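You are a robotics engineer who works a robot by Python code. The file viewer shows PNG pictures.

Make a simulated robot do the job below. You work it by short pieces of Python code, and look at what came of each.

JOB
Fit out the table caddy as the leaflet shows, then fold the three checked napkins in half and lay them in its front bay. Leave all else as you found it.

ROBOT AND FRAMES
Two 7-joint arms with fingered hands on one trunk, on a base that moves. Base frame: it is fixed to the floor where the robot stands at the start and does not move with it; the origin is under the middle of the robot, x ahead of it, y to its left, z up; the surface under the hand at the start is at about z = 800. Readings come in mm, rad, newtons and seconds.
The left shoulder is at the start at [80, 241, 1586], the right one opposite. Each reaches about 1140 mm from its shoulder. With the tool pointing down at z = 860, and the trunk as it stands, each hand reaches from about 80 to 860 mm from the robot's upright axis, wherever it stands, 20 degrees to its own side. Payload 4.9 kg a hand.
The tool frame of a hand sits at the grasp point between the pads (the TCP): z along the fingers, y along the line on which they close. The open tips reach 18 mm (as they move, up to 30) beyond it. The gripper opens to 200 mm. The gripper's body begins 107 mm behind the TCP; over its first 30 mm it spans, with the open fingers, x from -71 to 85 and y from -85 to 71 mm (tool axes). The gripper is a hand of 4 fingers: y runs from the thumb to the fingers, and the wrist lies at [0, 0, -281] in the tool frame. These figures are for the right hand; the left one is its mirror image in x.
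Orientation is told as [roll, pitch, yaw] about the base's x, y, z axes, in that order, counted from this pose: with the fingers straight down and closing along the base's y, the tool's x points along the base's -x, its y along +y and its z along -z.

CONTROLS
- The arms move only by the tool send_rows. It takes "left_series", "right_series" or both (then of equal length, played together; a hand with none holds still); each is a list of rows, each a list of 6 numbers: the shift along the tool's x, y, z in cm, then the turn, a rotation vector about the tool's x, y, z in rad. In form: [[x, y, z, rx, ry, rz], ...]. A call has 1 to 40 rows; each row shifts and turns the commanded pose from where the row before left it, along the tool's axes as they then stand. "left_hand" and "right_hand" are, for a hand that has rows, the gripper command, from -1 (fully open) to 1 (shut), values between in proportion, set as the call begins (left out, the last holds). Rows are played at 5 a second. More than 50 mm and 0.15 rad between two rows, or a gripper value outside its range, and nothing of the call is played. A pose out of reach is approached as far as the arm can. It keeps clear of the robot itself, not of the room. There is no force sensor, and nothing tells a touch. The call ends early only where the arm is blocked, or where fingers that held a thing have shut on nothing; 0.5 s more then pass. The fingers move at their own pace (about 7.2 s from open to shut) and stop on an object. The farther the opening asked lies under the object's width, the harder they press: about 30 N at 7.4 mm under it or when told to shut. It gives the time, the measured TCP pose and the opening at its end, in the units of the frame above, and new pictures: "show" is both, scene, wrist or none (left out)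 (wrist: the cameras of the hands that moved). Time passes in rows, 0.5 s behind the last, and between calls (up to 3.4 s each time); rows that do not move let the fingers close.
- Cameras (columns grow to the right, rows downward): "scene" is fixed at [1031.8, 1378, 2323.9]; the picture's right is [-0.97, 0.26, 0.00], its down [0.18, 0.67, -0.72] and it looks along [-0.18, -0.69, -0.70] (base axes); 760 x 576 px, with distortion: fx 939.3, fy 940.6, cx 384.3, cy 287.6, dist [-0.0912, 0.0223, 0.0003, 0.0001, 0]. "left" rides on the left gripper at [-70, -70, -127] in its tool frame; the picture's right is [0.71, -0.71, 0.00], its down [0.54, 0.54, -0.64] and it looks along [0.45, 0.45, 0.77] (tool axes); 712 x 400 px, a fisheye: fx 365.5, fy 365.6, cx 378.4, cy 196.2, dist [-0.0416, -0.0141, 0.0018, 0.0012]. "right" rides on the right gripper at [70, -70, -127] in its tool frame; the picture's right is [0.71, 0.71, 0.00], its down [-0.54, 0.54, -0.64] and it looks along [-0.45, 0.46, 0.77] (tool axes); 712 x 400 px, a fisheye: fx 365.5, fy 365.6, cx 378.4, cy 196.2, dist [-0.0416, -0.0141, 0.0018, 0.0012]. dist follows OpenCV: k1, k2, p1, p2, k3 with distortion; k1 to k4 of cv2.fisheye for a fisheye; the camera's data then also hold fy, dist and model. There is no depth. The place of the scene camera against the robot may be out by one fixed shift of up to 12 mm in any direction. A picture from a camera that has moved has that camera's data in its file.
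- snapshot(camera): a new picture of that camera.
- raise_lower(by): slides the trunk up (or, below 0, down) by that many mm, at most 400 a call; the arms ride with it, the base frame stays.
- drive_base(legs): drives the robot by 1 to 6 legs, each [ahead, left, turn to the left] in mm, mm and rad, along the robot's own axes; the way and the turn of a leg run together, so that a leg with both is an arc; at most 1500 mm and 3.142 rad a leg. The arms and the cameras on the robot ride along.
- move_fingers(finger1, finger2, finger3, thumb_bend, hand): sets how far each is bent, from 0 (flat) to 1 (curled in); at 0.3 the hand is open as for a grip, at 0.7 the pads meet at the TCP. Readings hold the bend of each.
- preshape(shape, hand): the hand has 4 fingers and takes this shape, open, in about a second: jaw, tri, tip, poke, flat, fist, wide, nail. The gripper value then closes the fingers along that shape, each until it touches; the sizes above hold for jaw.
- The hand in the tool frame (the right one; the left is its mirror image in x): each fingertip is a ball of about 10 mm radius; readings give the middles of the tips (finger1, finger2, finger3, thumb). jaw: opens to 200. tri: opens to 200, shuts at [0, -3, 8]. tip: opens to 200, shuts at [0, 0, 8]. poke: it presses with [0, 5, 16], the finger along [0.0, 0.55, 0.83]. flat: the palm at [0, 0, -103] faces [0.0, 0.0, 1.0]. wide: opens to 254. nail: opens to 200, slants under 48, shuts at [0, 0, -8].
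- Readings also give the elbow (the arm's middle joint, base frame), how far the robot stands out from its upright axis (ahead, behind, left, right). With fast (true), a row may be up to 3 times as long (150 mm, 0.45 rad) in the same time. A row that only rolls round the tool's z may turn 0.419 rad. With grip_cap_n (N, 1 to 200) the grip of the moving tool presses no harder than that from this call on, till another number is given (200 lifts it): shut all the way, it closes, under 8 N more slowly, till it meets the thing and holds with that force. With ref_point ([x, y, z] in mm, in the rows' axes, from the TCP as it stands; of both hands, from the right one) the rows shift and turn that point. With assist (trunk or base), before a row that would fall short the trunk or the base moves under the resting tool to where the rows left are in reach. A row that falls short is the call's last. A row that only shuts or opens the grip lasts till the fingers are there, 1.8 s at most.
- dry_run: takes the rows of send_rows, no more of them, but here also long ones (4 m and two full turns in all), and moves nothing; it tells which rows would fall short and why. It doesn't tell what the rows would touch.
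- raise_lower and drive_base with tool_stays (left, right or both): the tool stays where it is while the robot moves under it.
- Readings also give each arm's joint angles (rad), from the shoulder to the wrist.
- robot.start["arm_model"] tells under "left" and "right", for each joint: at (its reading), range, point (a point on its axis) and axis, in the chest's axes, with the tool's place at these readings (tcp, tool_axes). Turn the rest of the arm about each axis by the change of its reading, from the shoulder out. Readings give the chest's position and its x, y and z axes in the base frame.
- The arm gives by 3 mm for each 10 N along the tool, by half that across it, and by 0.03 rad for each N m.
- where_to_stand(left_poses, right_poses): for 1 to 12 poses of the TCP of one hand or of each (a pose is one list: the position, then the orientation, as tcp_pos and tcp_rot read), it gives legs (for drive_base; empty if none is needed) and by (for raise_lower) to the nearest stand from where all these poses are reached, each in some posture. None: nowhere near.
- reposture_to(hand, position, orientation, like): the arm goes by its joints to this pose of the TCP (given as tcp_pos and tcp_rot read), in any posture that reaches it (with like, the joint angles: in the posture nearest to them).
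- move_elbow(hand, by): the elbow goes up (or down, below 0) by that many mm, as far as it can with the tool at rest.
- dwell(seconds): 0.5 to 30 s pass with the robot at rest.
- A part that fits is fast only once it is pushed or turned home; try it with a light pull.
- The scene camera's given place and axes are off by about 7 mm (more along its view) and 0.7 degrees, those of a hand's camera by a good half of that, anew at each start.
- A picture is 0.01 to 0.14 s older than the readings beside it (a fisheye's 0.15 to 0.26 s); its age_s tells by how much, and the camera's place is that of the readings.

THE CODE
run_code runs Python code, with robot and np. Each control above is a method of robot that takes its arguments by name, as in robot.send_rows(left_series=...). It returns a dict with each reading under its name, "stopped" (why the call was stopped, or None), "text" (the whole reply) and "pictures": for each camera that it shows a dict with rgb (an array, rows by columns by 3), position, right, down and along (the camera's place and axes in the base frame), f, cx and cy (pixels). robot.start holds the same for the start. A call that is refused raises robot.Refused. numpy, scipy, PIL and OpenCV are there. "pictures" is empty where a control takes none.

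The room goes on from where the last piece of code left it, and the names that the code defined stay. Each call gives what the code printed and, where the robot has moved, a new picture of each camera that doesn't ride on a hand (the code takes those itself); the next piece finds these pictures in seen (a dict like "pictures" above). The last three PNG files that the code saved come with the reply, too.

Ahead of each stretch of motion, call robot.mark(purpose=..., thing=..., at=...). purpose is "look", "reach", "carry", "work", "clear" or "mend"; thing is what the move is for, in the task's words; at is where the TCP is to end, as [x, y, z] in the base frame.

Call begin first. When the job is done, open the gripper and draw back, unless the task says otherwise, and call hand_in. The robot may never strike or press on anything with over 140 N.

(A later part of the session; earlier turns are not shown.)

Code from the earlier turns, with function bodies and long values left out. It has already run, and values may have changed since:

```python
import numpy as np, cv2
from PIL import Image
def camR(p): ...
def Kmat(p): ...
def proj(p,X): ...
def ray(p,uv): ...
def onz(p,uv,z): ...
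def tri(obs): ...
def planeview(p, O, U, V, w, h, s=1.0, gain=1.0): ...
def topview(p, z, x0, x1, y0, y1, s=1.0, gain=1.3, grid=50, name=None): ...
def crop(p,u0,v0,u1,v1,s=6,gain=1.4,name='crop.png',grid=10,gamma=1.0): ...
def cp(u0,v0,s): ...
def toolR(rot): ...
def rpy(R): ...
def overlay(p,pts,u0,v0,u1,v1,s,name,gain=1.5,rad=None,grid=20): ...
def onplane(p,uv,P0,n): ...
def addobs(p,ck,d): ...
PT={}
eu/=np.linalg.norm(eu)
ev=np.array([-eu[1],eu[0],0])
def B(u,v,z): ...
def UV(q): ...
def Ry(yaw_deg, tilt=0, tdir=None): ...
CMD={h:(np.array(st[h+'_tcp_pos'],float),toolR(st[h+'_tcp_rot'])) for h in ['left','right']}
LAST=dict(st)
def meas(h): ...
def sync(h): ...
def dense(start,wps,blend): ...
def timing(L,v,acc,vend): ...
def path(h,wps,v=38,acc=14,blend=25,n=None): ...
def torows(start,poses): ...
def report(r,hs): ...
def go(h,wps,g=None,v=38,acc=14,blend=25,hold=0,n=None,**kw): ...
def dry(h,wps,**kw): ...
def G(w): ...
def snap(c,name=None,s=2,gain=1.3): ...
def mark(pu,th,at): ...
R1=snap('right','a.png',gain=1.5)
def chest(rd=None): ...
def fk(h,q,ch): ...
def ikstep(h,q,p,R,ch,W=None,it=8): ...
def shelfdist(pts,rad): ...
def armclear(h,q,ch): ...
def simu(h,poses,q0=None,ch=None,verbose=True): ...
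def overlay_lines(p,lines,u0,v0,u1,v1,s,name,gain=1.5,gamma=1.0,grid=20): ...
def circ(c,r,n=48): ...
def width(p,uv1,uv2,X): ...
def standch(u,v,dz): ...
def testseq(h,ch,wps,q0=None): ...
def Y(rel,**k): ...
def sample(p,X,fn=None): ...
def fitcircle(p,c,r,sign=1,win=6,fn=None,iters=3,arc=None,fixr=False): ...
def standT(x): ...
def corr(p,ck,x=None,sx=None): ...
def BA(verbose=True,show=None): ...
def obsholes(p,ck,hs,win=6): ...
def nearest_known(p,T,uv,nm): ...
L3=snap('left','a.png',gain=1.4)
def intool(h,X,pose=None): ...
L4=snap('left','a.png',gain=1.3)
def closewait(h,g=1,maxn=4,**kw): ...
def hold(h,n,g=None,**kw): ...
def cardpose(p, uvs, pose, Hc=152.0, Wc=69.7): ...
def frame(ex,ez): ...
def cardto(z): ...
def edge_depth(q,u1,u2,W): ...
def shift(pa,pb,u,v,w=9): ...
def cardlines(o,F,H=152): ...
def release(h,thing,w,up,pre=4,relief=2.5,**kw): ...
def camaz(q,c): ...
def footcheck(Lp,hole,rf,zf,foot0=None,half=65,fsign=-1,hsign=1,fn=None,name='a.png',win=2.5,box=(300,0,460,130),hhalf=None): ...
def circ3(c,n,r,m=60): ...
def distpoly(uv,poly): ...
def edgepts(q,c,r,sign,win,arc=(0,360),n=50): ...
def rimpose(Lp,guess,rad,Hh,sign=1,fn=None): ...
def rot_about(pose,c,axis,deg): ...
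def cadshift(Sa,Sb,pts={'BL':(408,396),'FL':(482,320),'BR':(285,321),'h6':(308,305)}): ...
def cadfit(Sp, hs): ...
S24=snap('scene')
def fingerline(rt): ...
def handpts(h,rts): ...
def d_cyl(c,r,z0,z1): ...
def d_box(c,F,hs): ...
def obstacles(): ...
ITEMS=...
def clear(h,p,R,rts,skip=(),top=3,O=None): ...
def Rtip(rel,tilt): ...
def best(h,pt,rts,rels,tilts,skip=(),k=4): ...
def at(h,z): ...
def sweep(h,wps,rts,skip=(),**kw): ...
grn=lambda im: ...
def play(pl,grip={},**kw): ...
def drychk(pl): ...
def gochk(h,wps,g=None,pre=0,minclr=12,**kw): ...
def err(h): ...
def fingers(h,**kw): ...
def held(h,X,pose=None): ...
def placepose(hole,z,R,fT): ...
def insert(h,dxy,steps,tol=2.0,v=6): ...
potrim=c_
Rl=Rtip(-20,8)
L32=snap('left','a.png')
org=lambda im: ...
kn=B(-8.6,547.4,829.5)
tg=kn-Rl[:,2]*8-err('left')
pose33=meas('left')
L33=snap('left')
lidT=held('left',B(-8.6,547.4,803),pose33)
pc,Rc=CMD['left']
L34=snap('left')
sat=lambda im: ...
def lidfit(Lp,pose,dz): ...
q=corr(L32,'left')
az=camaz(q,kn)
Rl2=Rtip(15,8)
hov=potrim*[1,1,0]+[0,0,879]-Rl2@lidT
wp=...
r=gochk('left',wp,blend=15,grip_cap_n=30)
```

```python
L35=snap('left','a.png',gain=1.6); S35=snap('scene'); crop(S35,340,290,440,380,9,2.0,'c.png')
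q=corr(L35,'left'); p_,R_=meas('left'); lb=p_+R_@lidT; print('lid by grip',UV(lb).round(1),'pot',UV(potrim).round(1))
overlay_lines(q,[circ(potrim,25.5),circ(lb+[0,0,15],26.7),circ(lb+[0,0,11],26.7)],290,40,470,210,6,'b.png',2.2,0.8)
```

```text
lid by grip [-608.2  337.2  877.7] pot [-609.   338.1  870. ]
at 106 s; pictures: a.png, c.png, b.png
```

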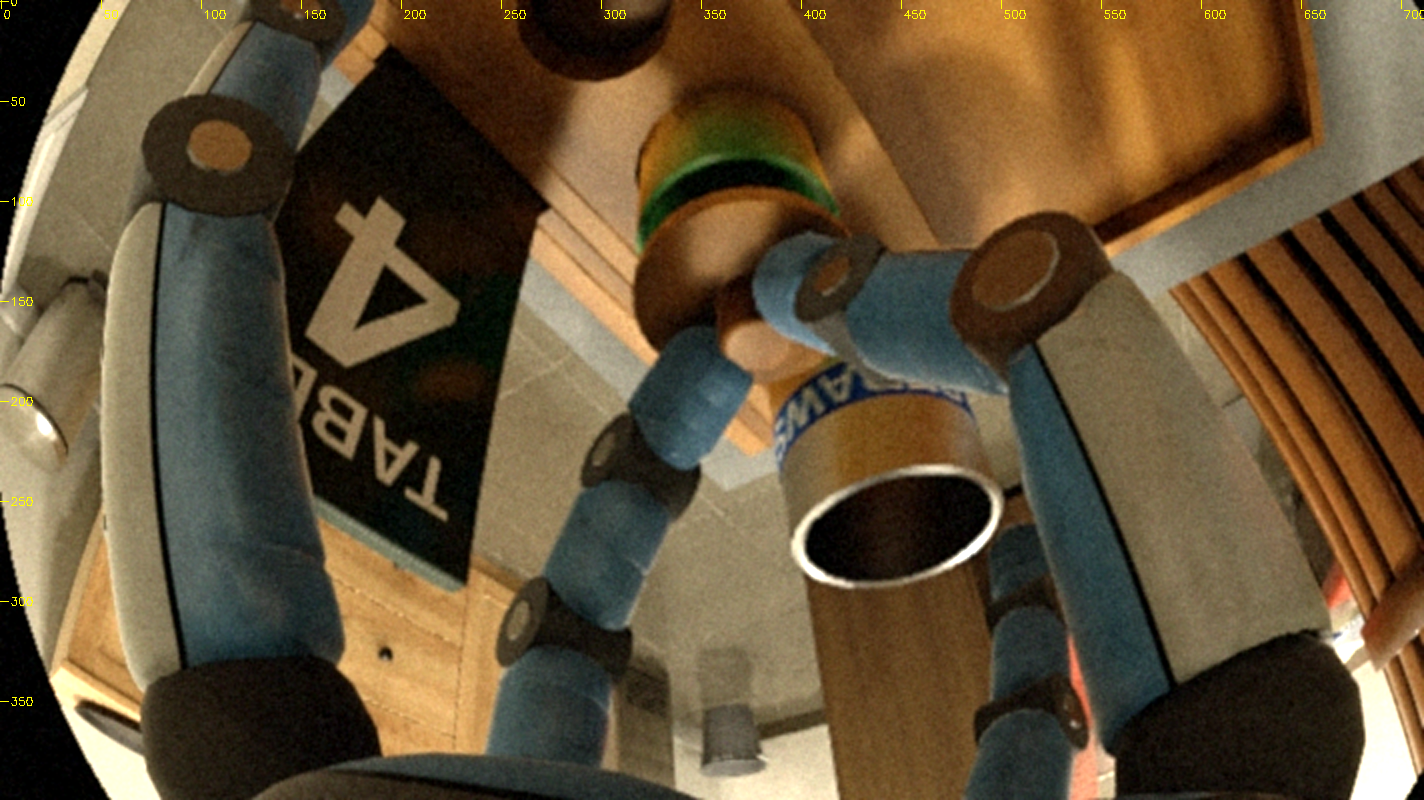

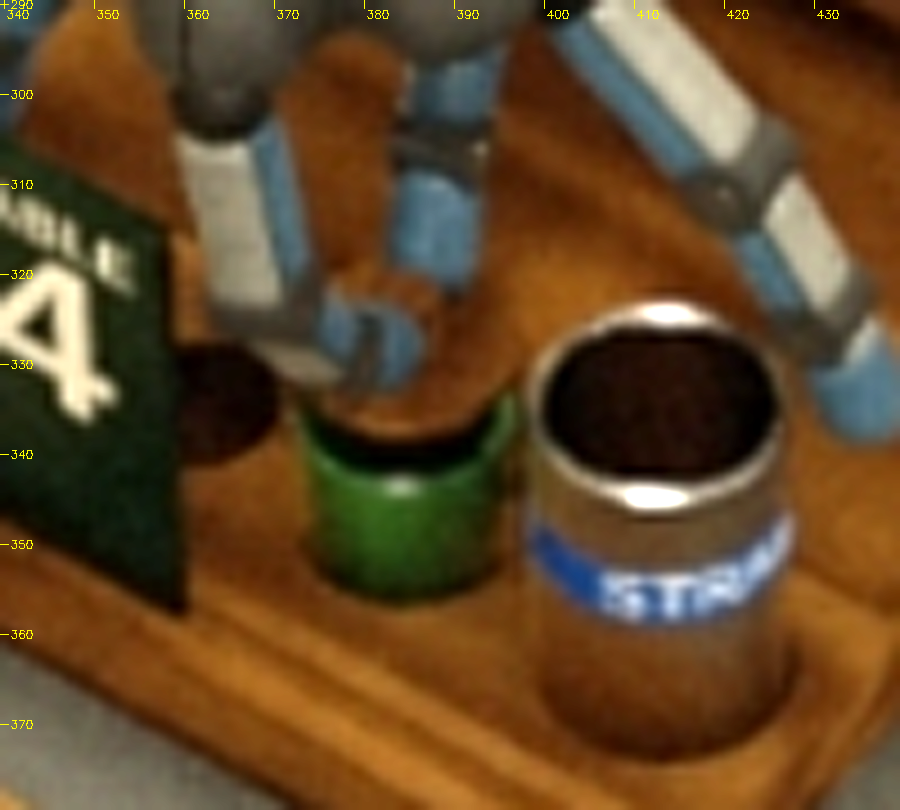

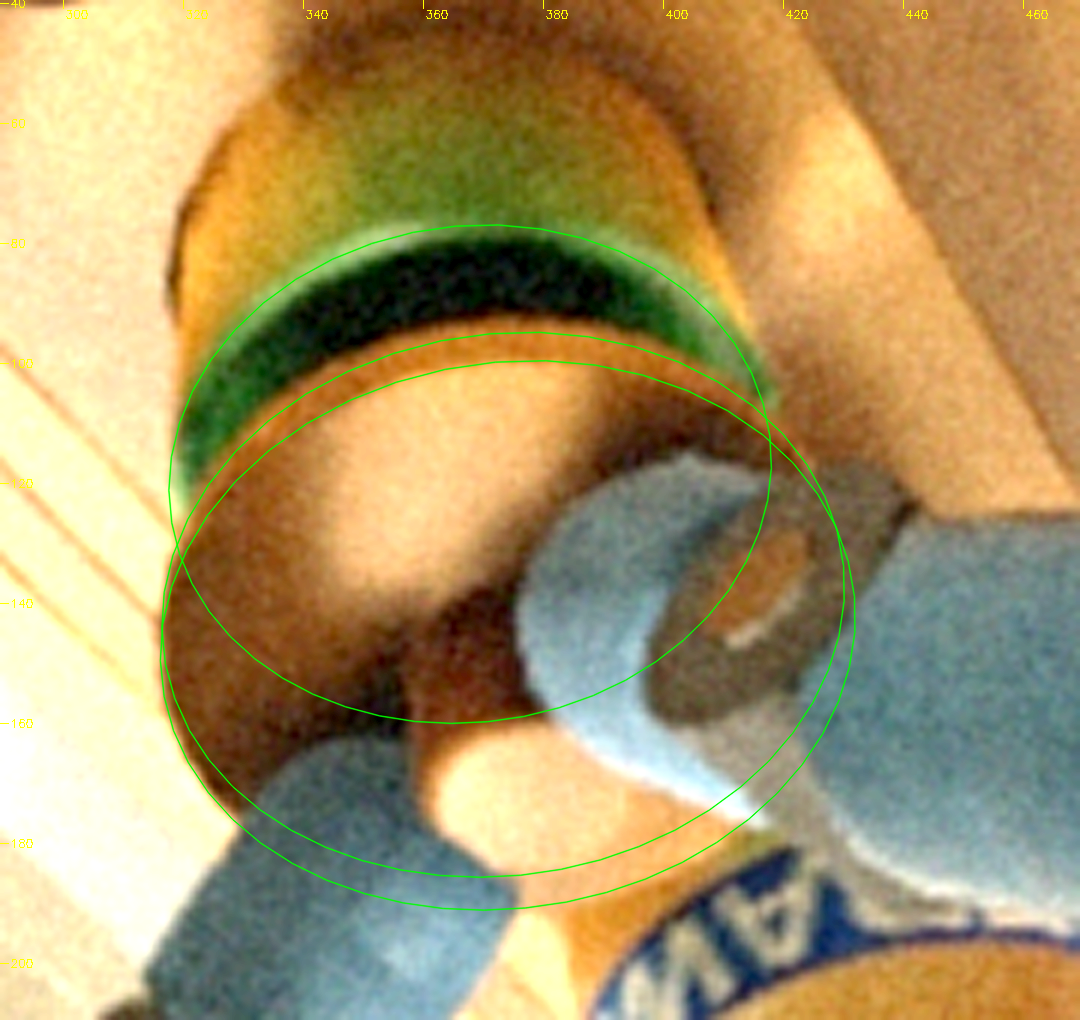

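```python
mark('carry','lid',CMD['left'][0]-[0,0,18])
r=fingers('left',finger1=0.0,finger3=0.0)
assert abs(r['left_fingertips'][2][0])>134
ok=insert('left',B(-0.5,0.6,0),[11,18])
L36=snap('left'); q=corr(L36,'left'); p_,R_=meas('left'); lb=p_+R_@lidT; print('lid by grip',UV(lb).round(1))
overlay_lines(q,[circ(potrim,25.5),circ(lb+[0,0,15],26.7)],290,40,470,210,6,'a.png',2.2,0.8)
S36=snap('scene'); crop(S36,340,290,440,380,9,2.0,'c.png')
```

```text
left t 107.0 uvz [-607.6  340.   913.5] rpy [ -0.4   7.9 -39.7] err [ 1.1 -0.7 -0.8] 0.41 w 123.4 bend [0.12, 0.69, 0.11, 0.67] elbow [-642.  -38. 1225.] q [-1.09 -0.68  1.08  1.94  0.64 -1.7   1.95]
[[-136.6, -0.4, -7.6], [0.1, 14.6, 7.1], [136.9, -0.3, -8.4], [-0.4, -12.9, 6.6]]
left t 107.9 uvz [-608.5  340.6  902.3] rpy [ -0.4   7.9 -39.7] err [ 0.8 -0.7 -1. ] 0.41 w 124.0 bend [0.11, 0.69, 0.04, 0.67] elbow [-639.  -36. 1223.] q [-1.09 -0.67  1.07  1.91  0.63 -1.68  1.94]
  step 11 dz err -0.2 tips moved 3.3
left t 108.8 uvz [-607.8  340.7  895. ] rpy [ -0.4   7.9 -39.7] err [ 1.4 -0.5 -1.3] 0.41 w 124.0 bend [0.11, 0.69, 0.04, 0.67] elbow [-637.  -36. 1221.] q [-1.09 -0.66  1.07  1.9   0.62 -1.67  1.93]
  step 18 dz err -0.5 tips moved 3.3
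lid by grip [-607.9  338.3  859.7]
at 109 s; pictures: scene, a.png, c.png
```

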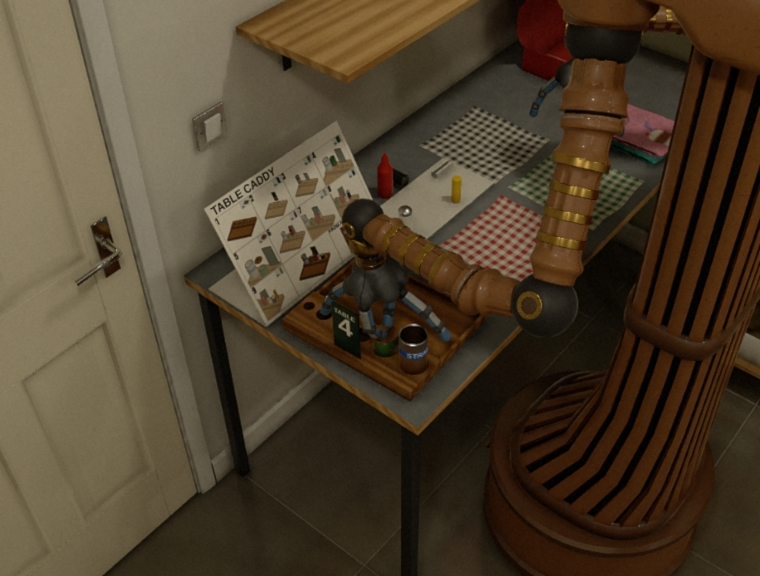

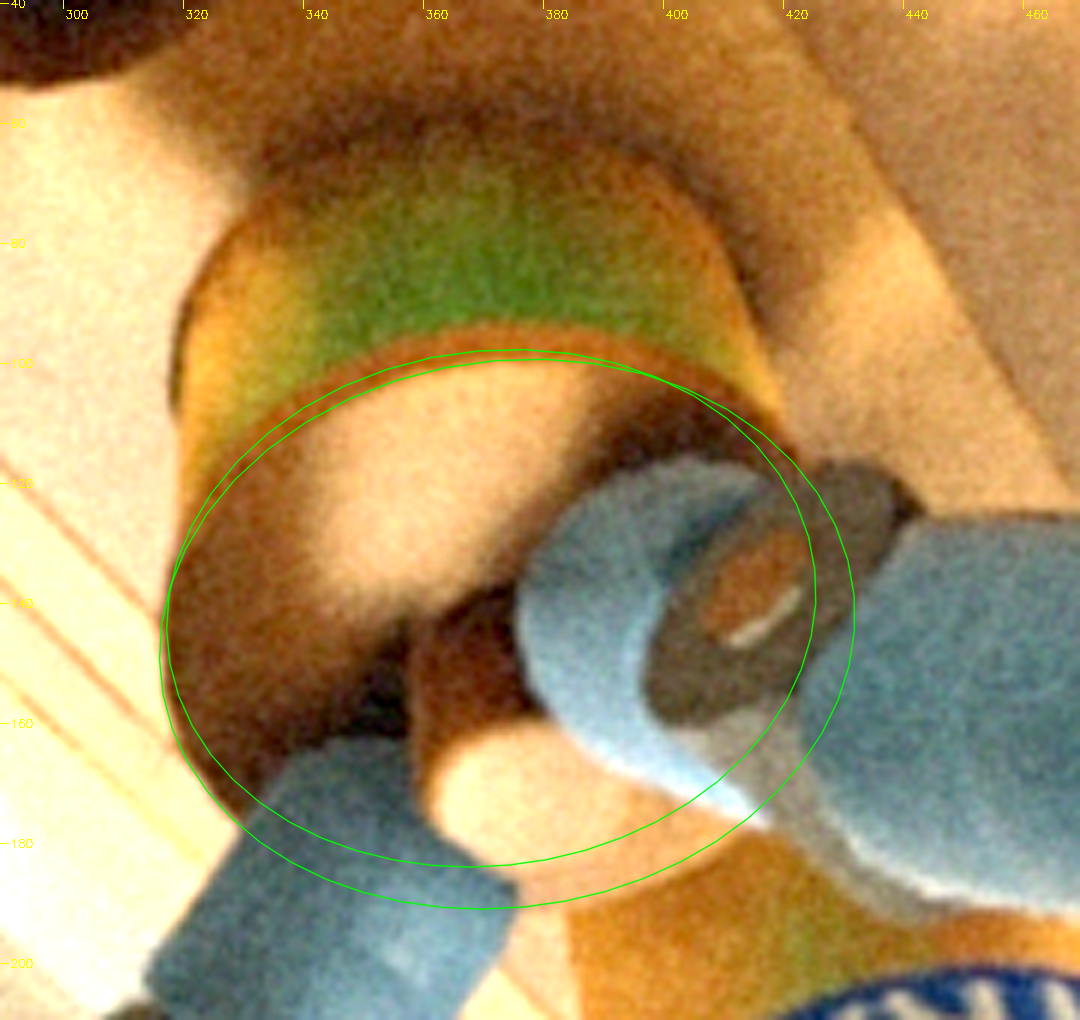

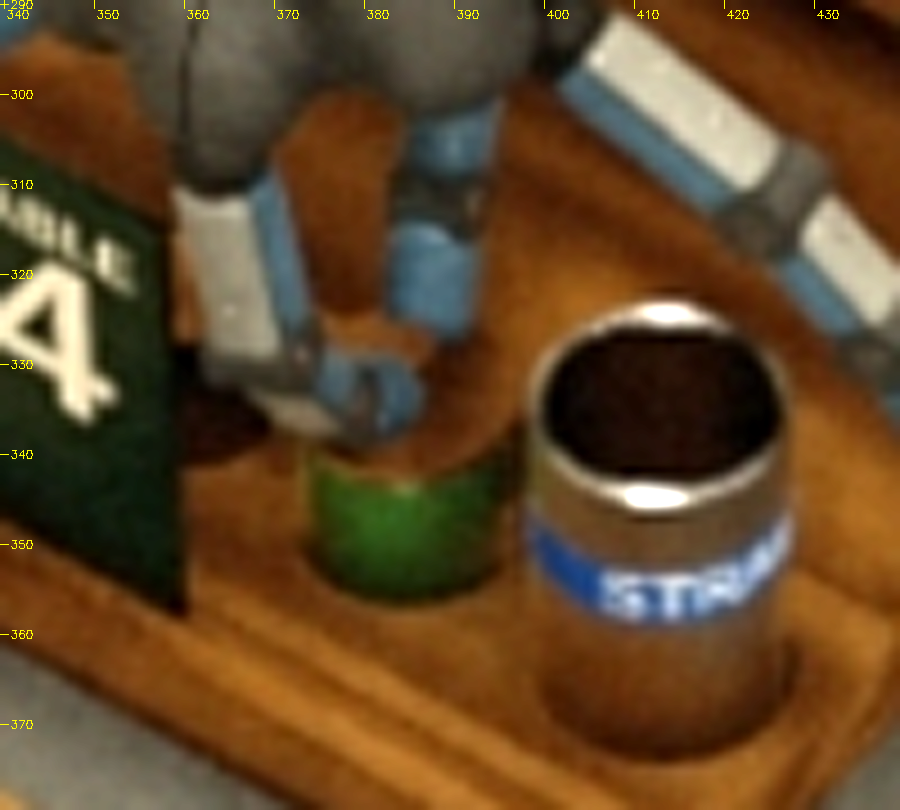

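```python
mark('work','lid',CMD['left'][0]-[0,0,5])
ok=insert('left',B(-0.3,0,0),[5],v=4); print(LAST['left_fingertips'])
L37=snap('left'); q=corr(L37,'left'); p_,R_=meas('left'); lb=p_+R_@lidT; print('lid by grip',UV(lb).round(1))
overlay_lines(q,[circ(potrim,25.5),circ(lb+[0,0,15],26.7)],290,40,470,210,6,'a.png',2.2,0.8)
```

```text
left t 109.3 uvz [-608.6  340.9  893.9] rpy [ -0.5   7.8 -39.8] err [ 0.9 -0.4  2.6] 0.55 w 124.0 bend [0.11, 0.69, 0.04, 0.67] elbow [-640.  -36. 1224.] q [-1.09 -0.67  1.07  1.89  0.63 -1.65  1.94]
  step 5 dz err 3.9 tips moved 0.0
[[-136.8, 0.1, -8.1], [0.1, 14.6, 7.1], [140.2, 0.2, -9.5], [-0.4, -12.9, 6.6]]
lid by grip [-608.6  338.6  858.6]
at 109 s; pictures: scene, a.png
```

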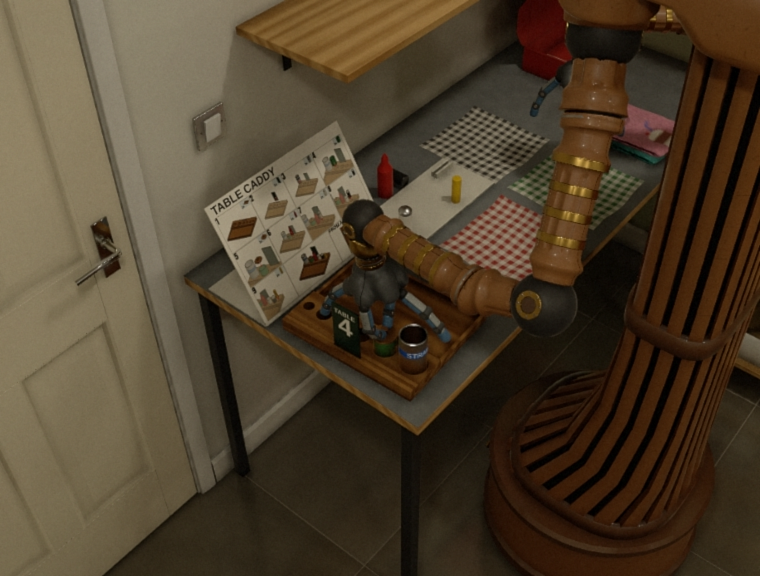

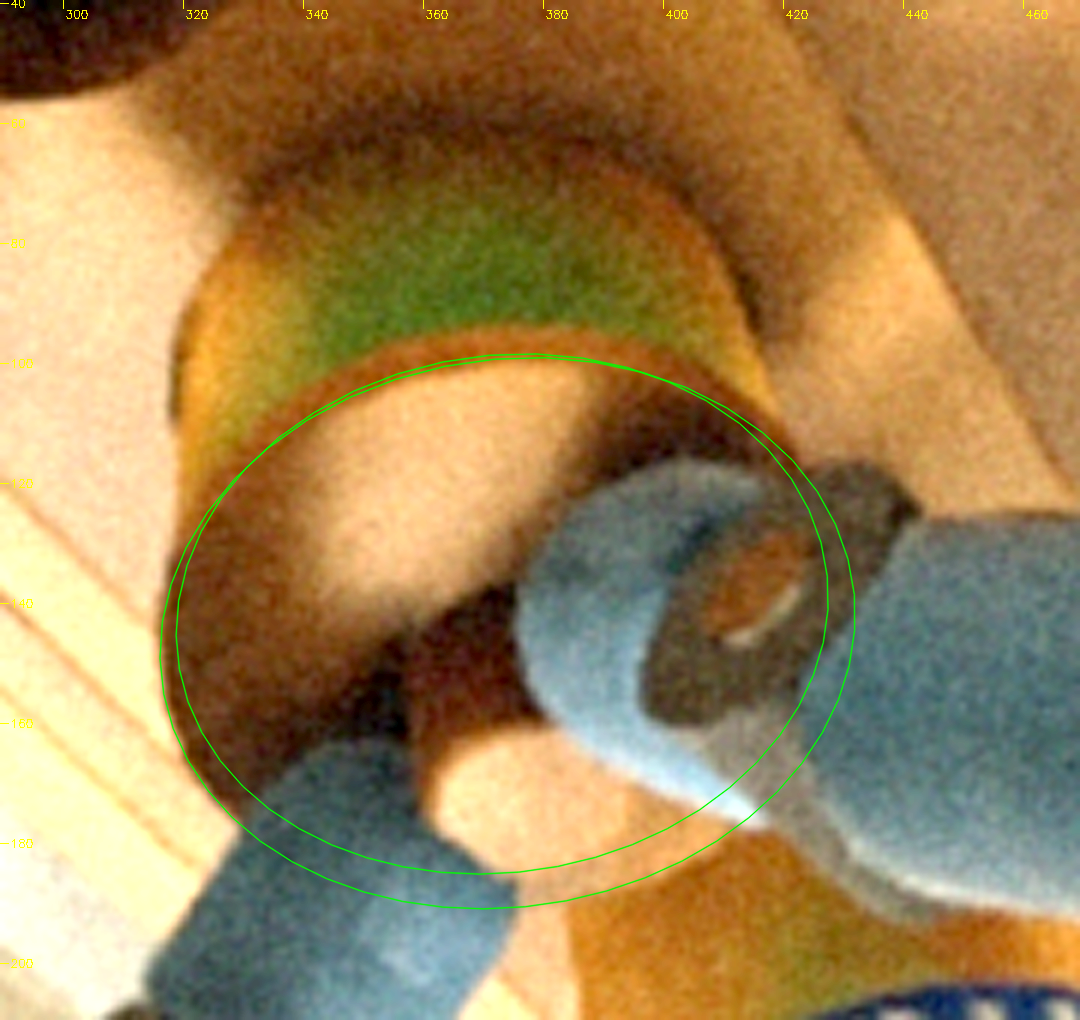

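```python
ITEMS.pop('lid');ITEMS.pop('knob'); ITEMS['pot']=(potrim,27,875); ITEMS['potknob']=(potrim,8,891)
kc=PT['ket']*[1,1,0]
L=[circ(kc+[0,0,z],r) for z,r in [(800,19.3),(890,19.3),(908,9),(929,2)]]
ims=[overlay_lines(corr(L3,'left'),L,490,210,590,350,5,None,1.6),overlay_lines(corr(R1,'right'),L,285,190,385,330,5,None,1.9),cv2.resize(overlay_lines(corr(S35,'scene'),L,360,140,410,210,10,None,1.9),(500,700))]
Image.fromarray(np.hstack(ims)).save('a.png')
topview_uv=lambda p,z,u0,u1,v0,v1,s,g=1.8:planeview(p,B(u0,v1,z),eu,-ev,u1-u0,v1-v0,s,g)
def tv(p,z,u0,u1,v0,v1,s,g=1.6,grid=20):
    im=topview_uv(p,z,u0,u1,v0,v1,s,g).copy()
    for u in range(int(np.ceil(u0/grid)*grid),u1,grid):
        cv2.putText(im,str(u),(int((u-u0)*s)+2,12),cv2.FONT_HERSHEY_SIMPLEX,0.38,(255,255,0),1)
        for v in range(int(np.ceil(v0/grid)*grid),v1,grid): cv2.drawMarker(im,(int((u-u0)*s),int((v1-v)*s)),(0,255,255),cv2.MARKER_CROSS,5,1)
    for v in range(int(np.ceil(v0/grid)*grid),v1,grid): cv2.putText(im,str(v),(2,int((v1-v)*s)-2),cv2.FONT_HERSHEY_SIMPLEX,0.38,(255,255,0),1)
    return im
Image.fromarray(np.hstack([tv(corr(p,ck),816,-170,-60,650,790,4.5,2.4) for p,ck in [(L4,'left'),(R1,'right'),(S35,'scene')]])).save('b.png')
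print('ket'); best('left',at('h3',885),[None,36,None,36],range(-130,-45,5),range(-9,10,3),skip=['ket','nozzle'])
print('ket sag'); best('left',at('h3',885),[115,36,115,36],range(-130,-45,5),range(-9,10,3),skip=['ket','nozzle'])
print('pick'); best('left',kc+[0,0,880],[115,42,115,42],range(-180,45,10),[0],skip=['ket','nozzle'],k=8)
```

```text
ket
(-125, 9, [(7.0, 'card', 'th'), (7.6, 'pot', 'th'), (18.4, 'potknob', 'th')])
(-50, -6, [(6.4, 'pot', 'th'), (7.1, 'card', 'f2'), (17.0, 'potknob', 'th')])
(-50, -3, [(6.4, 'pot', 'th'), (8.4, 'card', 'f2'), (17.6, 'potknob', 'th')])
(-50, 0, [(6.4, 'pot', 'th'), (9.2, 'card', 'f2'), (18.1, 'potknob', 'th')])
ket sag
(-125, 9, [(7.0, 'card', 'th'), (7.6, 'pot', 'th'), (18.4, 'potknob', 'th')])
(-50, -6, [(6.4, 'pot', 'th'), (7.1, 'card', 'f2'), (17.0, 'potknob', 'th')])
(-125, 6, [(6.1, 'card', 'th'), (7.6, 'pot', 'th'), (19.0, 'potknob', 'th')])
(-50, -3, [(5.7, 'card', 'f3'), (6.4, 'pot', 'th'), (17.6, 'potknob', 'th')])
pick
(-140, 0, [(43.3, 'leaflet', 'palm'), (54.9, 'must', 'f1'), (69.5, 'table', 'f1')])
(40, 0, [(43.3, 'leaflet', 'palm'), (54.9, 'must', 'f3'), (64.2, 'wall', 'cam')])
(-130, 0, [(42.4, 'leaflet', 'palm'), (63.4, 'holder', 'f1'), (68.0, 'must', 'f1')])
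(-120, 0, [(41.1, 'leaflet', 'f3'), (57.2, 'holder', 'f1'), (69.5, 'table', 'f1')])
(-150, 0, [(33.9, 'leaflet', 'th'), (48.6, 'must', 'f1'), (69.5, 'table', 'f1')])
(30, 0, [(33.9, 'leaflet', 'f2'), (48.6, 'must', 'f3'), (67.2, 'wall', 'cam')])
(-20, 0, [(32.6, 'salt', 'f3'), (38.1, 'leaflet', 'f2'), (66.2, 'wall', 'f1')])
(-10, 0, [(30.5, 'leaflet', 'f2'), (47.9, 'salt', 'f3'), (61.1, 'wall', 'f1')])
at 109 s; pictures: a.png, b.png
```

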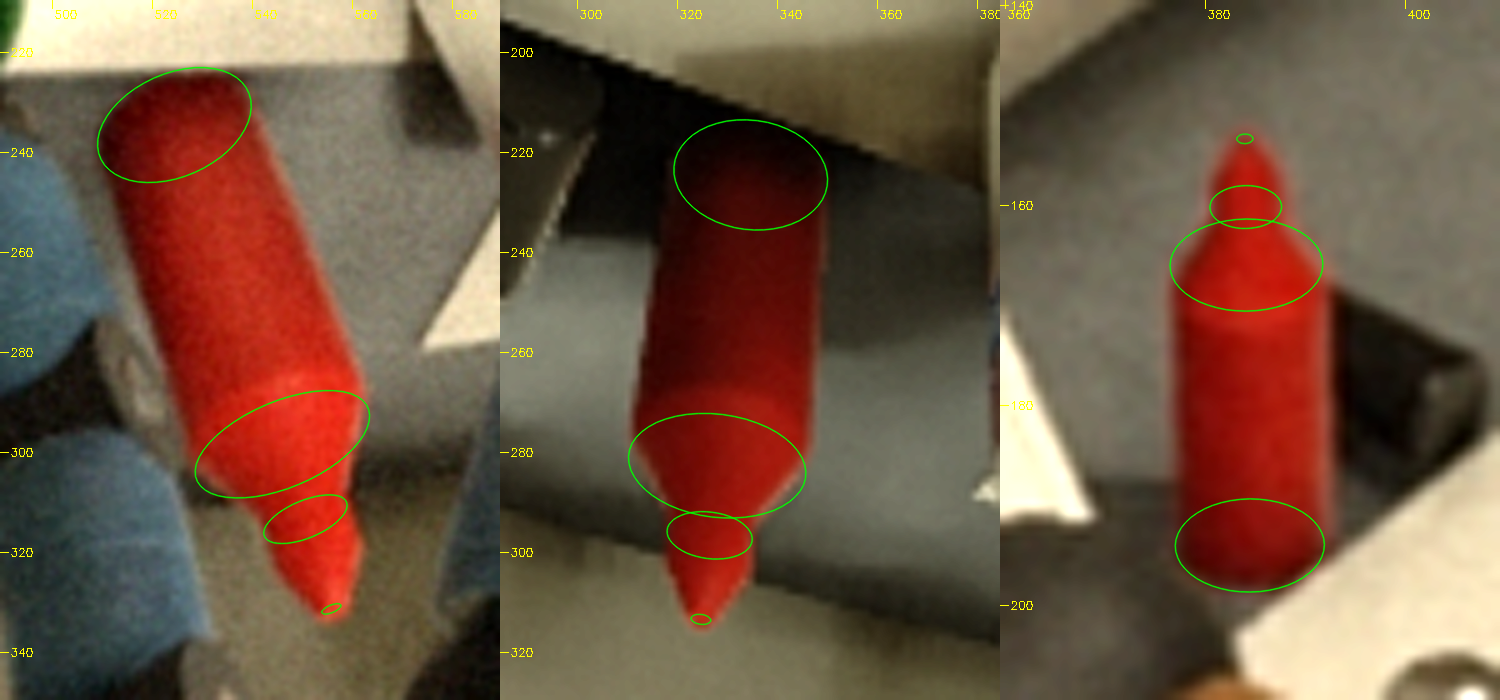

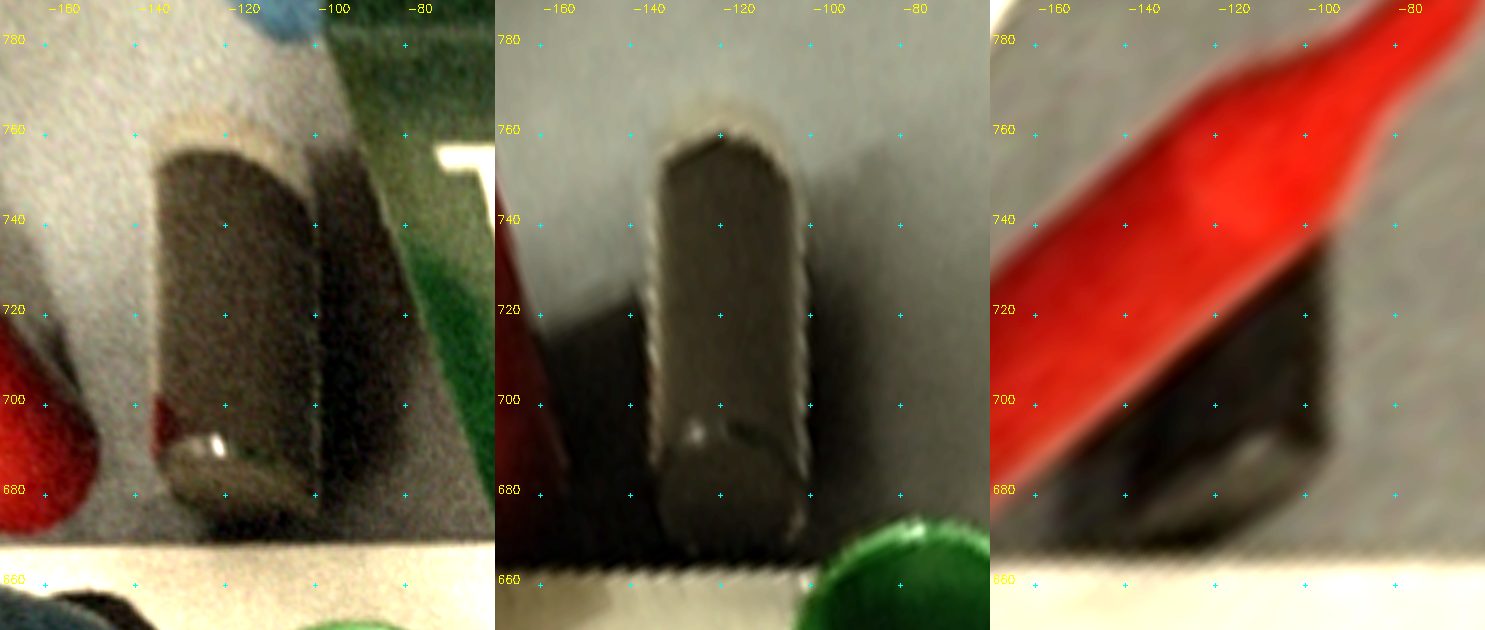

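```python
ITEMS['ket']=(kc,19.3,890); ITEMS['nozzle']=(kc,9.3,931)
pc,Rc=CMD['left']; mark('clear','lid',pc+B(70,10,50))
r=fingers('left',finger2=0.64,thumb_bend=0.64)
w1=[(pc+[0,0,38],Rc),(pc+B(70,10,55),Rc)]
sweep('left',w1,[None,26,None,26],v=5,blend=12,skip=['pot','potknob'])
r=gochk('left',w1,blend=12)
Rk=Y(-120); hovk=kc+[0,0,930]
wp=[(B(-330,430,945),Y(-50)),(B(-170,560,958),Y(-110)),(kc+B(0,-15,956),Rk),(hovk,Rk)]
sweep('left',wp,[None,40,None,40],v=8,blend=15)
```

```text
left t 110.6 uvz [-607.   341.7  893.3] rpy [ -0.3   7.8 -39.8] err [2.5 0.5 2. ] 0.36 w 124.4 bend [0.11, 0.64, 0.04, 0.65] elbow [-640.  -35. 1223.] q [-1.09 -0.67  1.06  1.89  0.63 -1.66  1.94]
[[-136.8, 0.1, -8.1], [-0.5, 26.9, 5.1], [140.2, 0.2, -9.5], [0.1, -17.9, 6.6]]
sweep min ((15.7, 'card', 'f2'), [-610.0, 341.0, 895.0])
sim rows 7 clr 163 err 0.0
left t 113.1 uvz [-539.1  349.9  944.8] rpy [ -0.4   7.9 -39.7] err [ 0.4 -1.3 -1.5] 0.41 w 125.6 bend [0.11, 0.64, 0.03, 0.64] elbow [-627.  -23. 1212.] q [-1.12 -0.63  1.04  2.06  0.61 -1.8   2.08]
sweep min ((-12.0, 'leaflet', 'f3'), [-176.0, 649.0, 957.0])
at 113 s; pictures: scene
```

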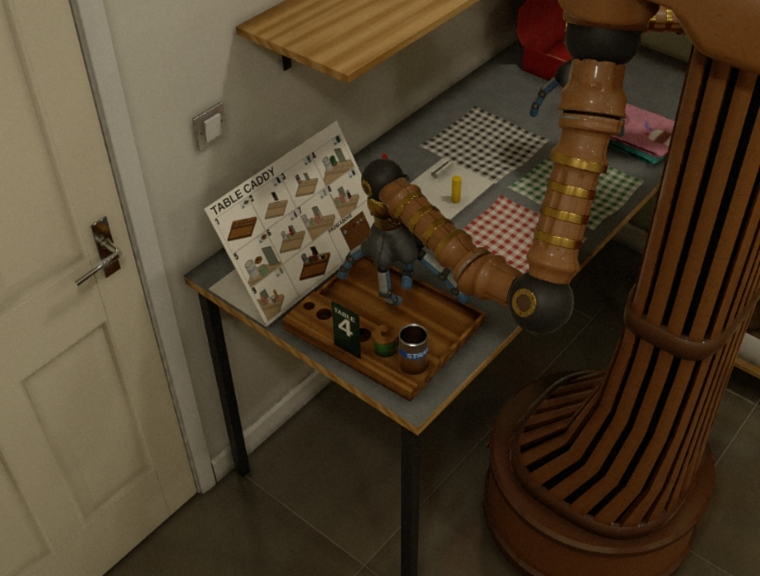

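```python
Rk=Y(-150)
wp=[(B(-330,420,950),Y(-55)),(B(-160,550,958),Y(-145)),(kc+B(0,-15,956),Rk),(hovk,Rk)]
sweep('left',wp,[None,40,None,40],v=8,blend=15)
print(clear('left',kc+[0,0,887],Rk,[None,40,None,40],skip=['ket','nozzle']))
mark('reach','ketchup bottle',hovk); r=gochk('left',wp,g=G(60),blend=15); print(r['left_fingertips'])
```

```text
sweep min ((17.1, 'shelf', 'wrist'), [-162.0, 555.0, 958.0])
[(24.7, 'must', 'f1'), (34.4, 'leaflet', 'th'), (50.5, 'wall', 'f3')]
sim rows 29 clr 16 err 0.0
left t 119.9 uvz [-176.9  697.5  931.5] rpy [  0.2   0.1 155.5] err [ 1.  -0.7  1.5] 0.33 w 59.8 bend [0.0, 0.58, 0.0, 0.58] elbow [-206.  280. 1245.] q [-0.81  0.65  0.88  1.14 -0.48 -1.58 -1.03]
[[-144.8, 0.3, -12.4], [0.1, 39.3, 7.0], [146.4, 0.2, -13.9], [-0.2, -40.1, 7.6]]
at 120 s; pictures: scene
```

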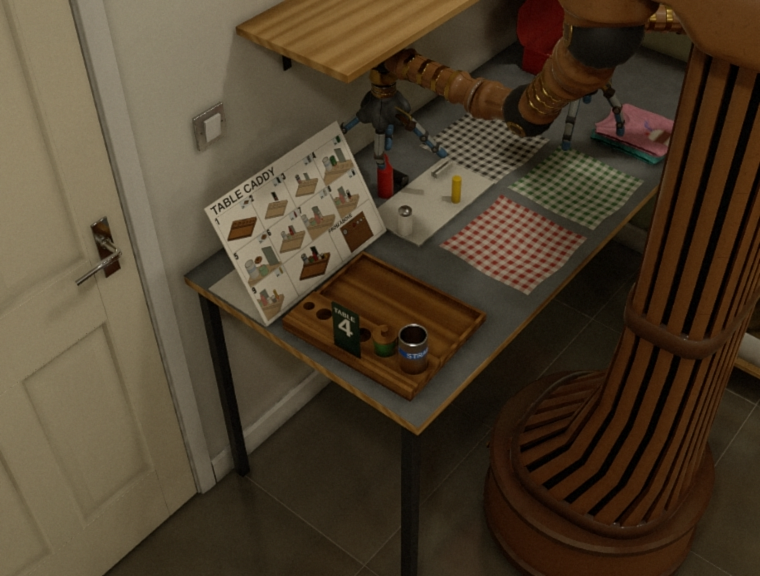

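```python
L38=snap('left','a.png',gain=1.4); S38=snap('scene'); q=corr(L38,'left')
L=[circ(kc+[0,0,z],r) for z,r in [(800,19.3),(885,19.3),(917,9.3),(930,2)]]
overlay_lines(q,L,310,10,450,220,5,'b.png',1.6)
crop(S38,340,290,440,380,9,2.0,'c.png'); cadshift(S24,S38)
```

```text
BL [0. 0.] 0.99 [0. 0. 0.]
FL [ 2.5  -2.75] 0.58 [10.4  0.6 -0. ]
BR [0. 0.] 0.99 [0. 0. 0.]
h6 [0. 0.] 0.99 [0. 0. 0.]
at 120 s; pictures: a.png, b.png, c.png
```

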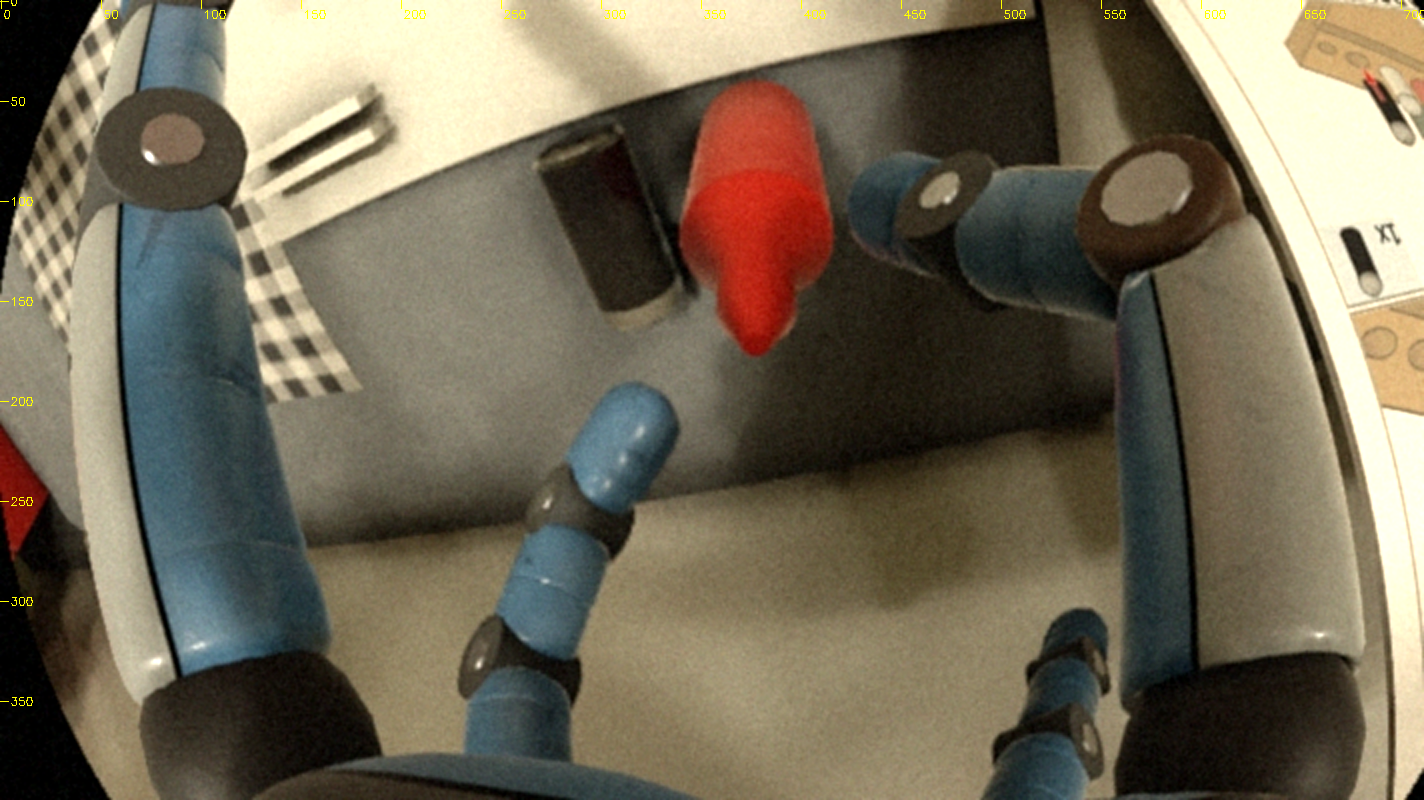

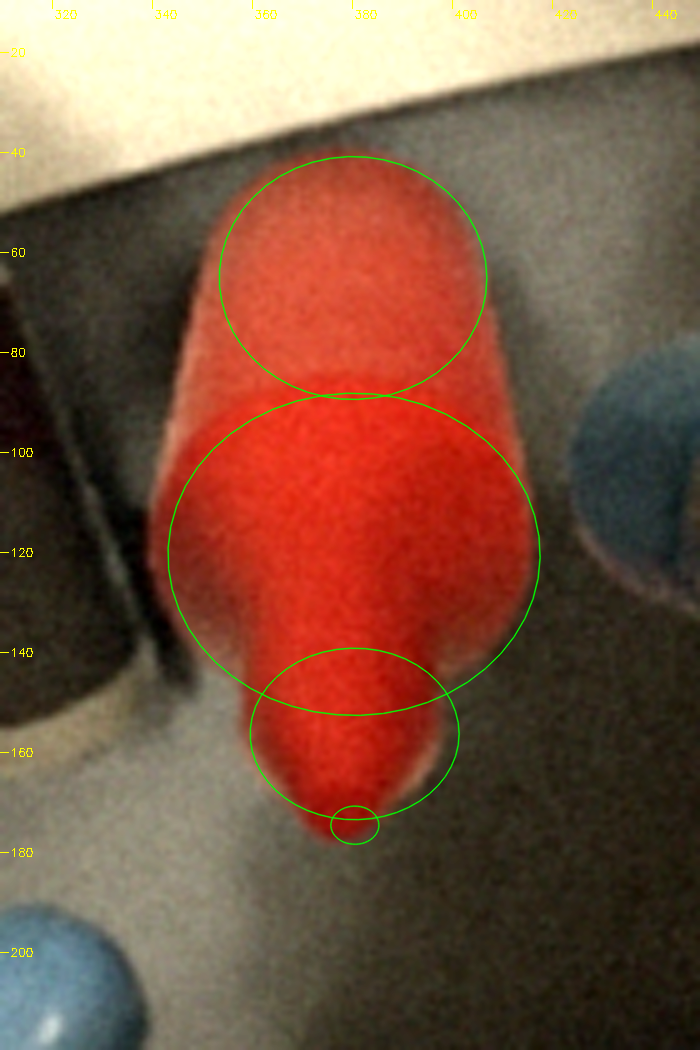

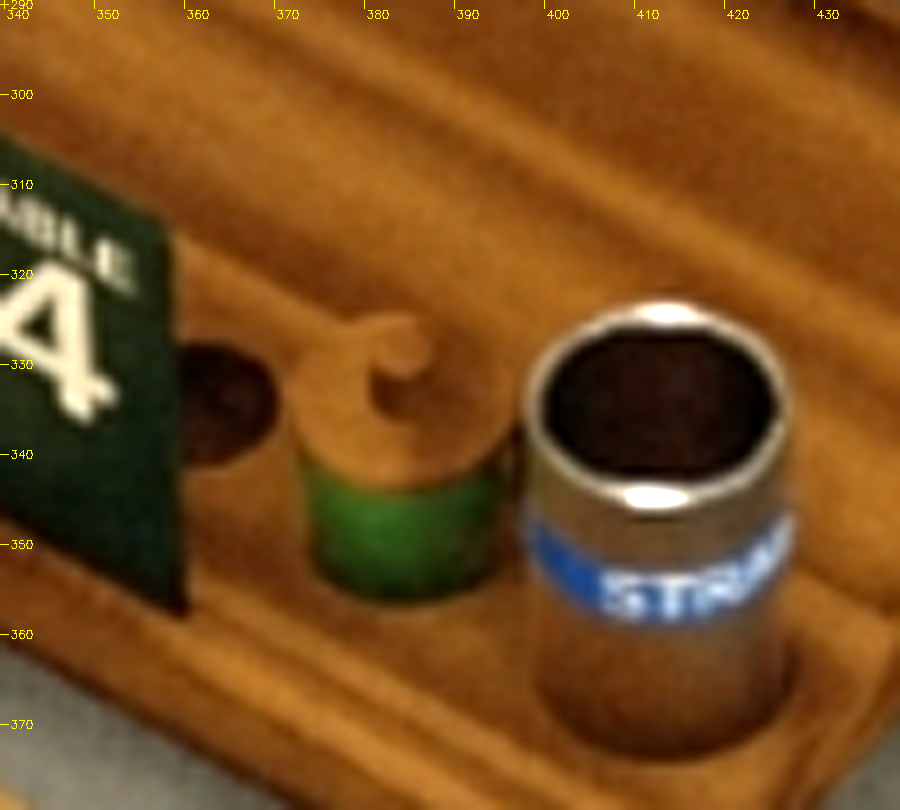

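```python
rt=np.array(q['right'])*[1,1,0]; rt/=np.linalg.norm(rt); tc_=(q['position']-kc)*[1,1,0]; tc_/=np.linalg.norm(tc_)
kc=kc-1.4*rt+0.6*tc_; print(UV(kc))
def pinch(h,pt,R,thing,w,cap,n=5,v=18):
    tg=pt-R[:,2]*8-err(h); mark('reach',thing,tg); r=gochk(h,[(tg,R)],v=v,g=G(w))
    d=meas(h)[0]+meas(h)[1][:,2]*8-pt; print('off',UV(d).round(1))
    tg=pt-R[:,2]*8-err(h)*[1,1,0]; tg[2]=CMD[h][0][2]
    r=play({h:[(tg,R)]*n},{h:1},grip_cap_n=cap); print(r[h+'_fingertips']); return r
r=pinch('left',kc+[0,0,876],Rk,'ketchup bottle',54,10)
assert 33<r['left_grip_width']<42
pose39=meas('left'); L39=snap('left'); footT=held('left',kc+[0,0,800],pose39); print(footT)
pc,Rc=CMD['left']; mark('carry','ketchup bottle',pc+[0,0,40]); r=go('left',[(pc+[0,0,40],Rc)],v=18); print(r['left_fingertips'])
L40=snap('left')
def ketlines(pose):
    f=pose[0]+pose[1]@footT; return [circ(f+[0,0,z],r) for z,r in [(0,19.3),(83,19.3),(115,9.3),(130,2)]]
Image.fromarray(np.hstack([overlay_lines(corr(p,'left'),ketlines(po),310,50,450,260,5,None,1.5) for p,po in [(L39,pose39),(L40,meas('left'))]])).save('a.png')
```

```text
[-176.65175232  697.24658119    0.        ]
sim rows 5 clr 31 err 0.0
left t 122.0 uvz [-177.5  697.8  885.4] rpy [  0.2   0.1 155.5] err [ 0.1 -0.2  2.9] 0.33 w 54.2 bend [0.0, 0.59, 0.0, 0.59] elbow [-217.  287. 1244.] q [-0.76  0.64  0.87  1.02 -0.47 -1.47 -1.  ]
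off [-0.9  0.5  1.4]
left t 123.5 uvz [-176.7  696.7  884.4] rpy [  0.2   0.1 155.5] err [ 0.1 -0.7  1.9] 0.33 w 37.6 bend [0.1, 0.63, 0.1, 0.63] elbow [-217.  286. 1243.] q [-0.77  0.64  0.87  1.02 -0.47 -1.47 -1.  ]
[[-138.7, -0.2, -6.9], [-0.3, 28.0, 7.4], [138.1, 0.2, -7.0], [0.2, -25.7, 7.9]]
[ 0.28701884 -0.00419484 84.40140127]
left t 124.7 uvz [-176.3  696.8  924.6] rpy [  0.2   0.1 155.5] err [ 0.5 -0.6  2.1] 0.33 w 37.2 bend [0.26, 0.63, 0.25, 0.63] elbow [-208.  279. 1244.] q [-0.81  0.64  0.89  1.13 -0.48 -1.57 -1.02]
[[-116.0, 0.1, 6.0], [-0.3, 28.0, 7.4], [117.1, -0.3, 5.7], [0.2, -26.6, 8.2]]
at 125 s; pictures: scene, a.png
```

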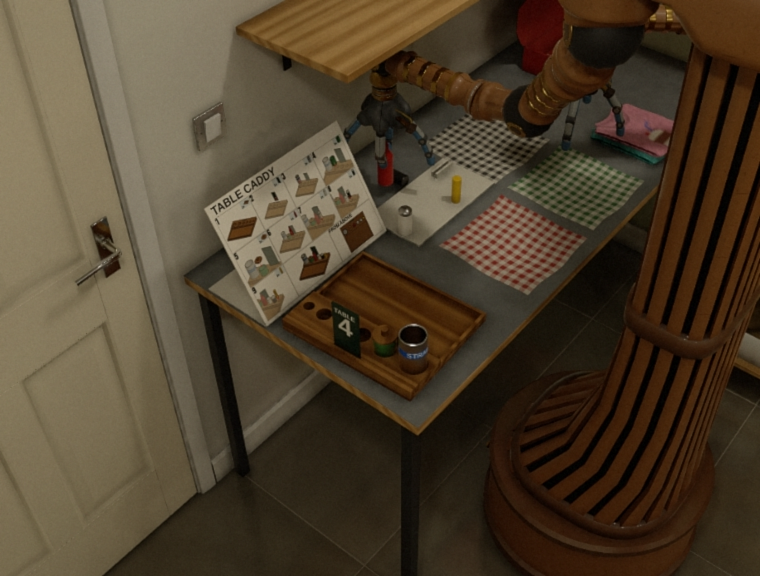

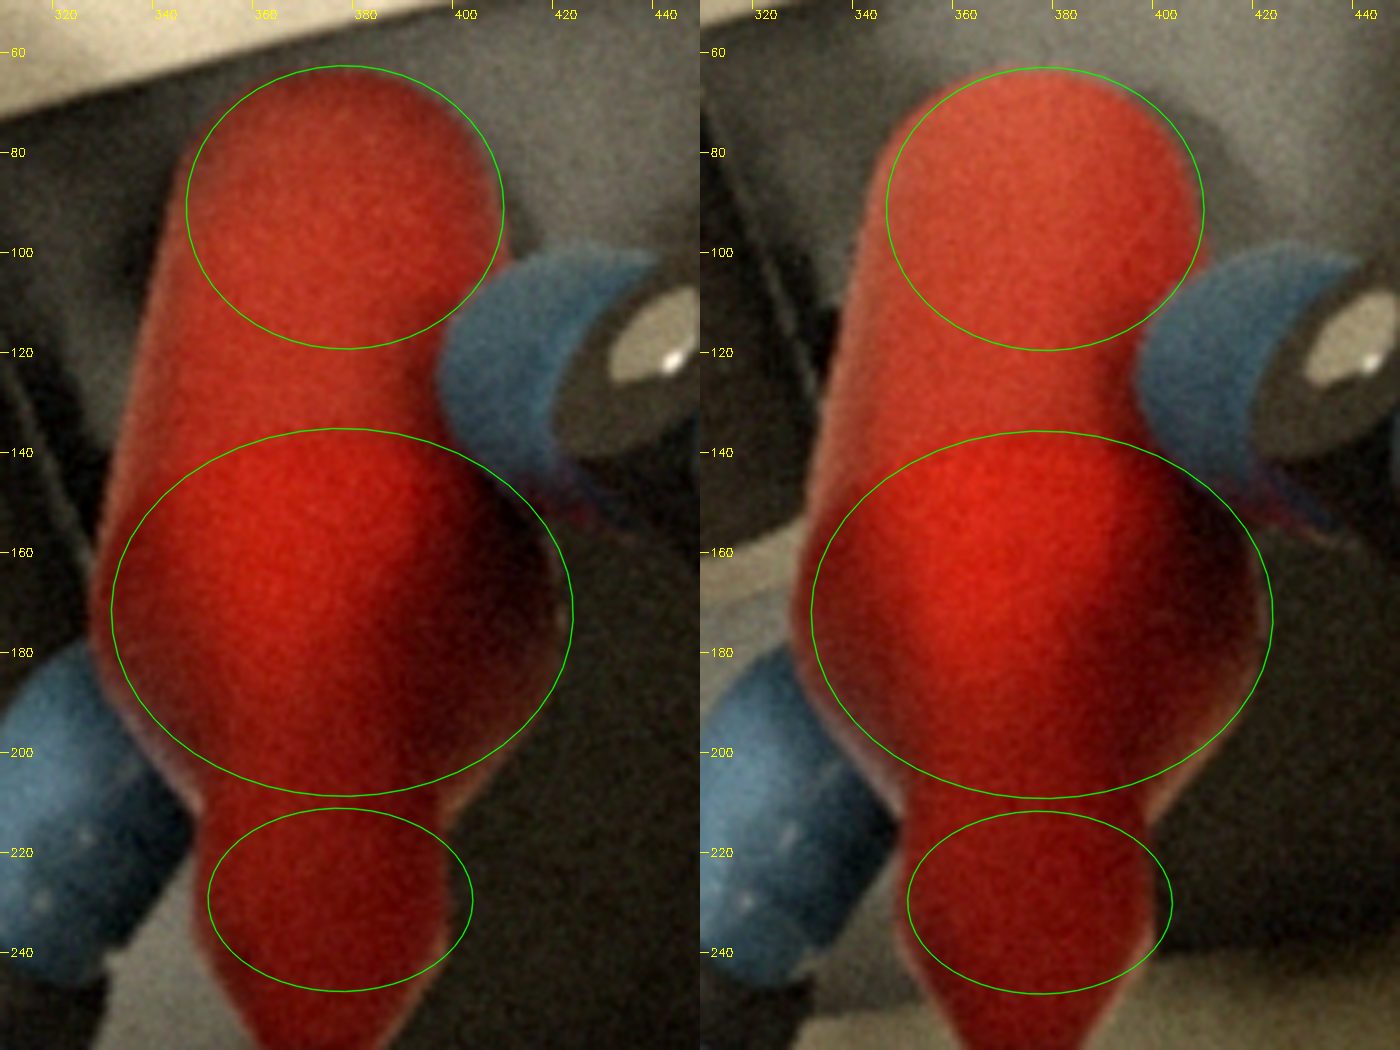

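```python
q=corr(L40,'left'); rt=np.array(q['right'])*[1,1,0]; rt/=np.linalg.norm(rt)
footT=footT+meas('left')[1].T@(-1.25*rt); print(footT)
ITEMS.pop('ket');ITEMS.pop('nozzle')
for rel in [-45,-50,-55,-60]:
    for z in [838,808]:
        print(rel,z,clear('left',placepose('h3',z,Y(rel),footT),Y(rel),[115,30,115,30]),clear('left',placepose('h3',z,Y(rel),footT),Y(rel),[None,35,None,35],top=1))
Rk2=Y(-50); hov=placepose('h3',838,Rk2,footT)
wp=[(B(-170,590,945),Rk),(B(-175,490,945),Y(-135)),(B(-380,420,950),Y(-85)),(hov+B(70,0,75),Rk2),(hov+[0,0,70],Rk2),(hov,Rk2)]
sweep('left',wp,[115,30,115,30],v=8,blend=15)
```

```text
[-0.5986064   0.87794169 84.40315857]
-45 838 [(3.7, 'card', 'f2'), (32.7, 'pot', 'th'), (33.0, 'potknob', 'th')] [(3.8, 'card', 'f2')]
-45 808 [(3.7, 'card', 'f2'), (9.5, 'pot', 'th'), (21.8, 'potknob', 'th')] [(3.8, 'card', 'f2')]
-50 838 [(8.6, 'card', 'f2'), (31.0, 'potknob', 'th'), (31.8, 'pot', 'th')] [(8.6, 'card', 'f2')]
-50 808 [(4.7, 'card', 'f3'), (7.4, 'pot', 'th'), (17.9, 'potknob', 'th')] [(5.6, 'pot', 'th')]
-55 838 [(13.3, 'card', 'f2'), (29.2, 'potknob', 'th'), (31.0, 'pot', 'th')] [(13.3, 'card', 'f2')]
-55 808 [(4.7, 'card', 'f3'), (5.6, 'pot', 'th'), (14.0, 'potknob', 'th')] [(3.5, 'pot', 'th')]
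-60 838 [(17.8, 'card', 'f2'), (27.5, 'potknob', 'th'), (30.4, 'pot', 'th')] [(17.8, 'card', 'f2')]
-60 808 [(4.0, 'pot', 'th'), (7.0, 'card', 'f3'), (10.1, 'potknob', 'th')] [(1.7, 'pot', 'th')]
sweep min ((8.6, 'card', 'f2'), [-613.0, 401.0, 922.0])
at 125 s; pictures: none, as the robot has not moved
```

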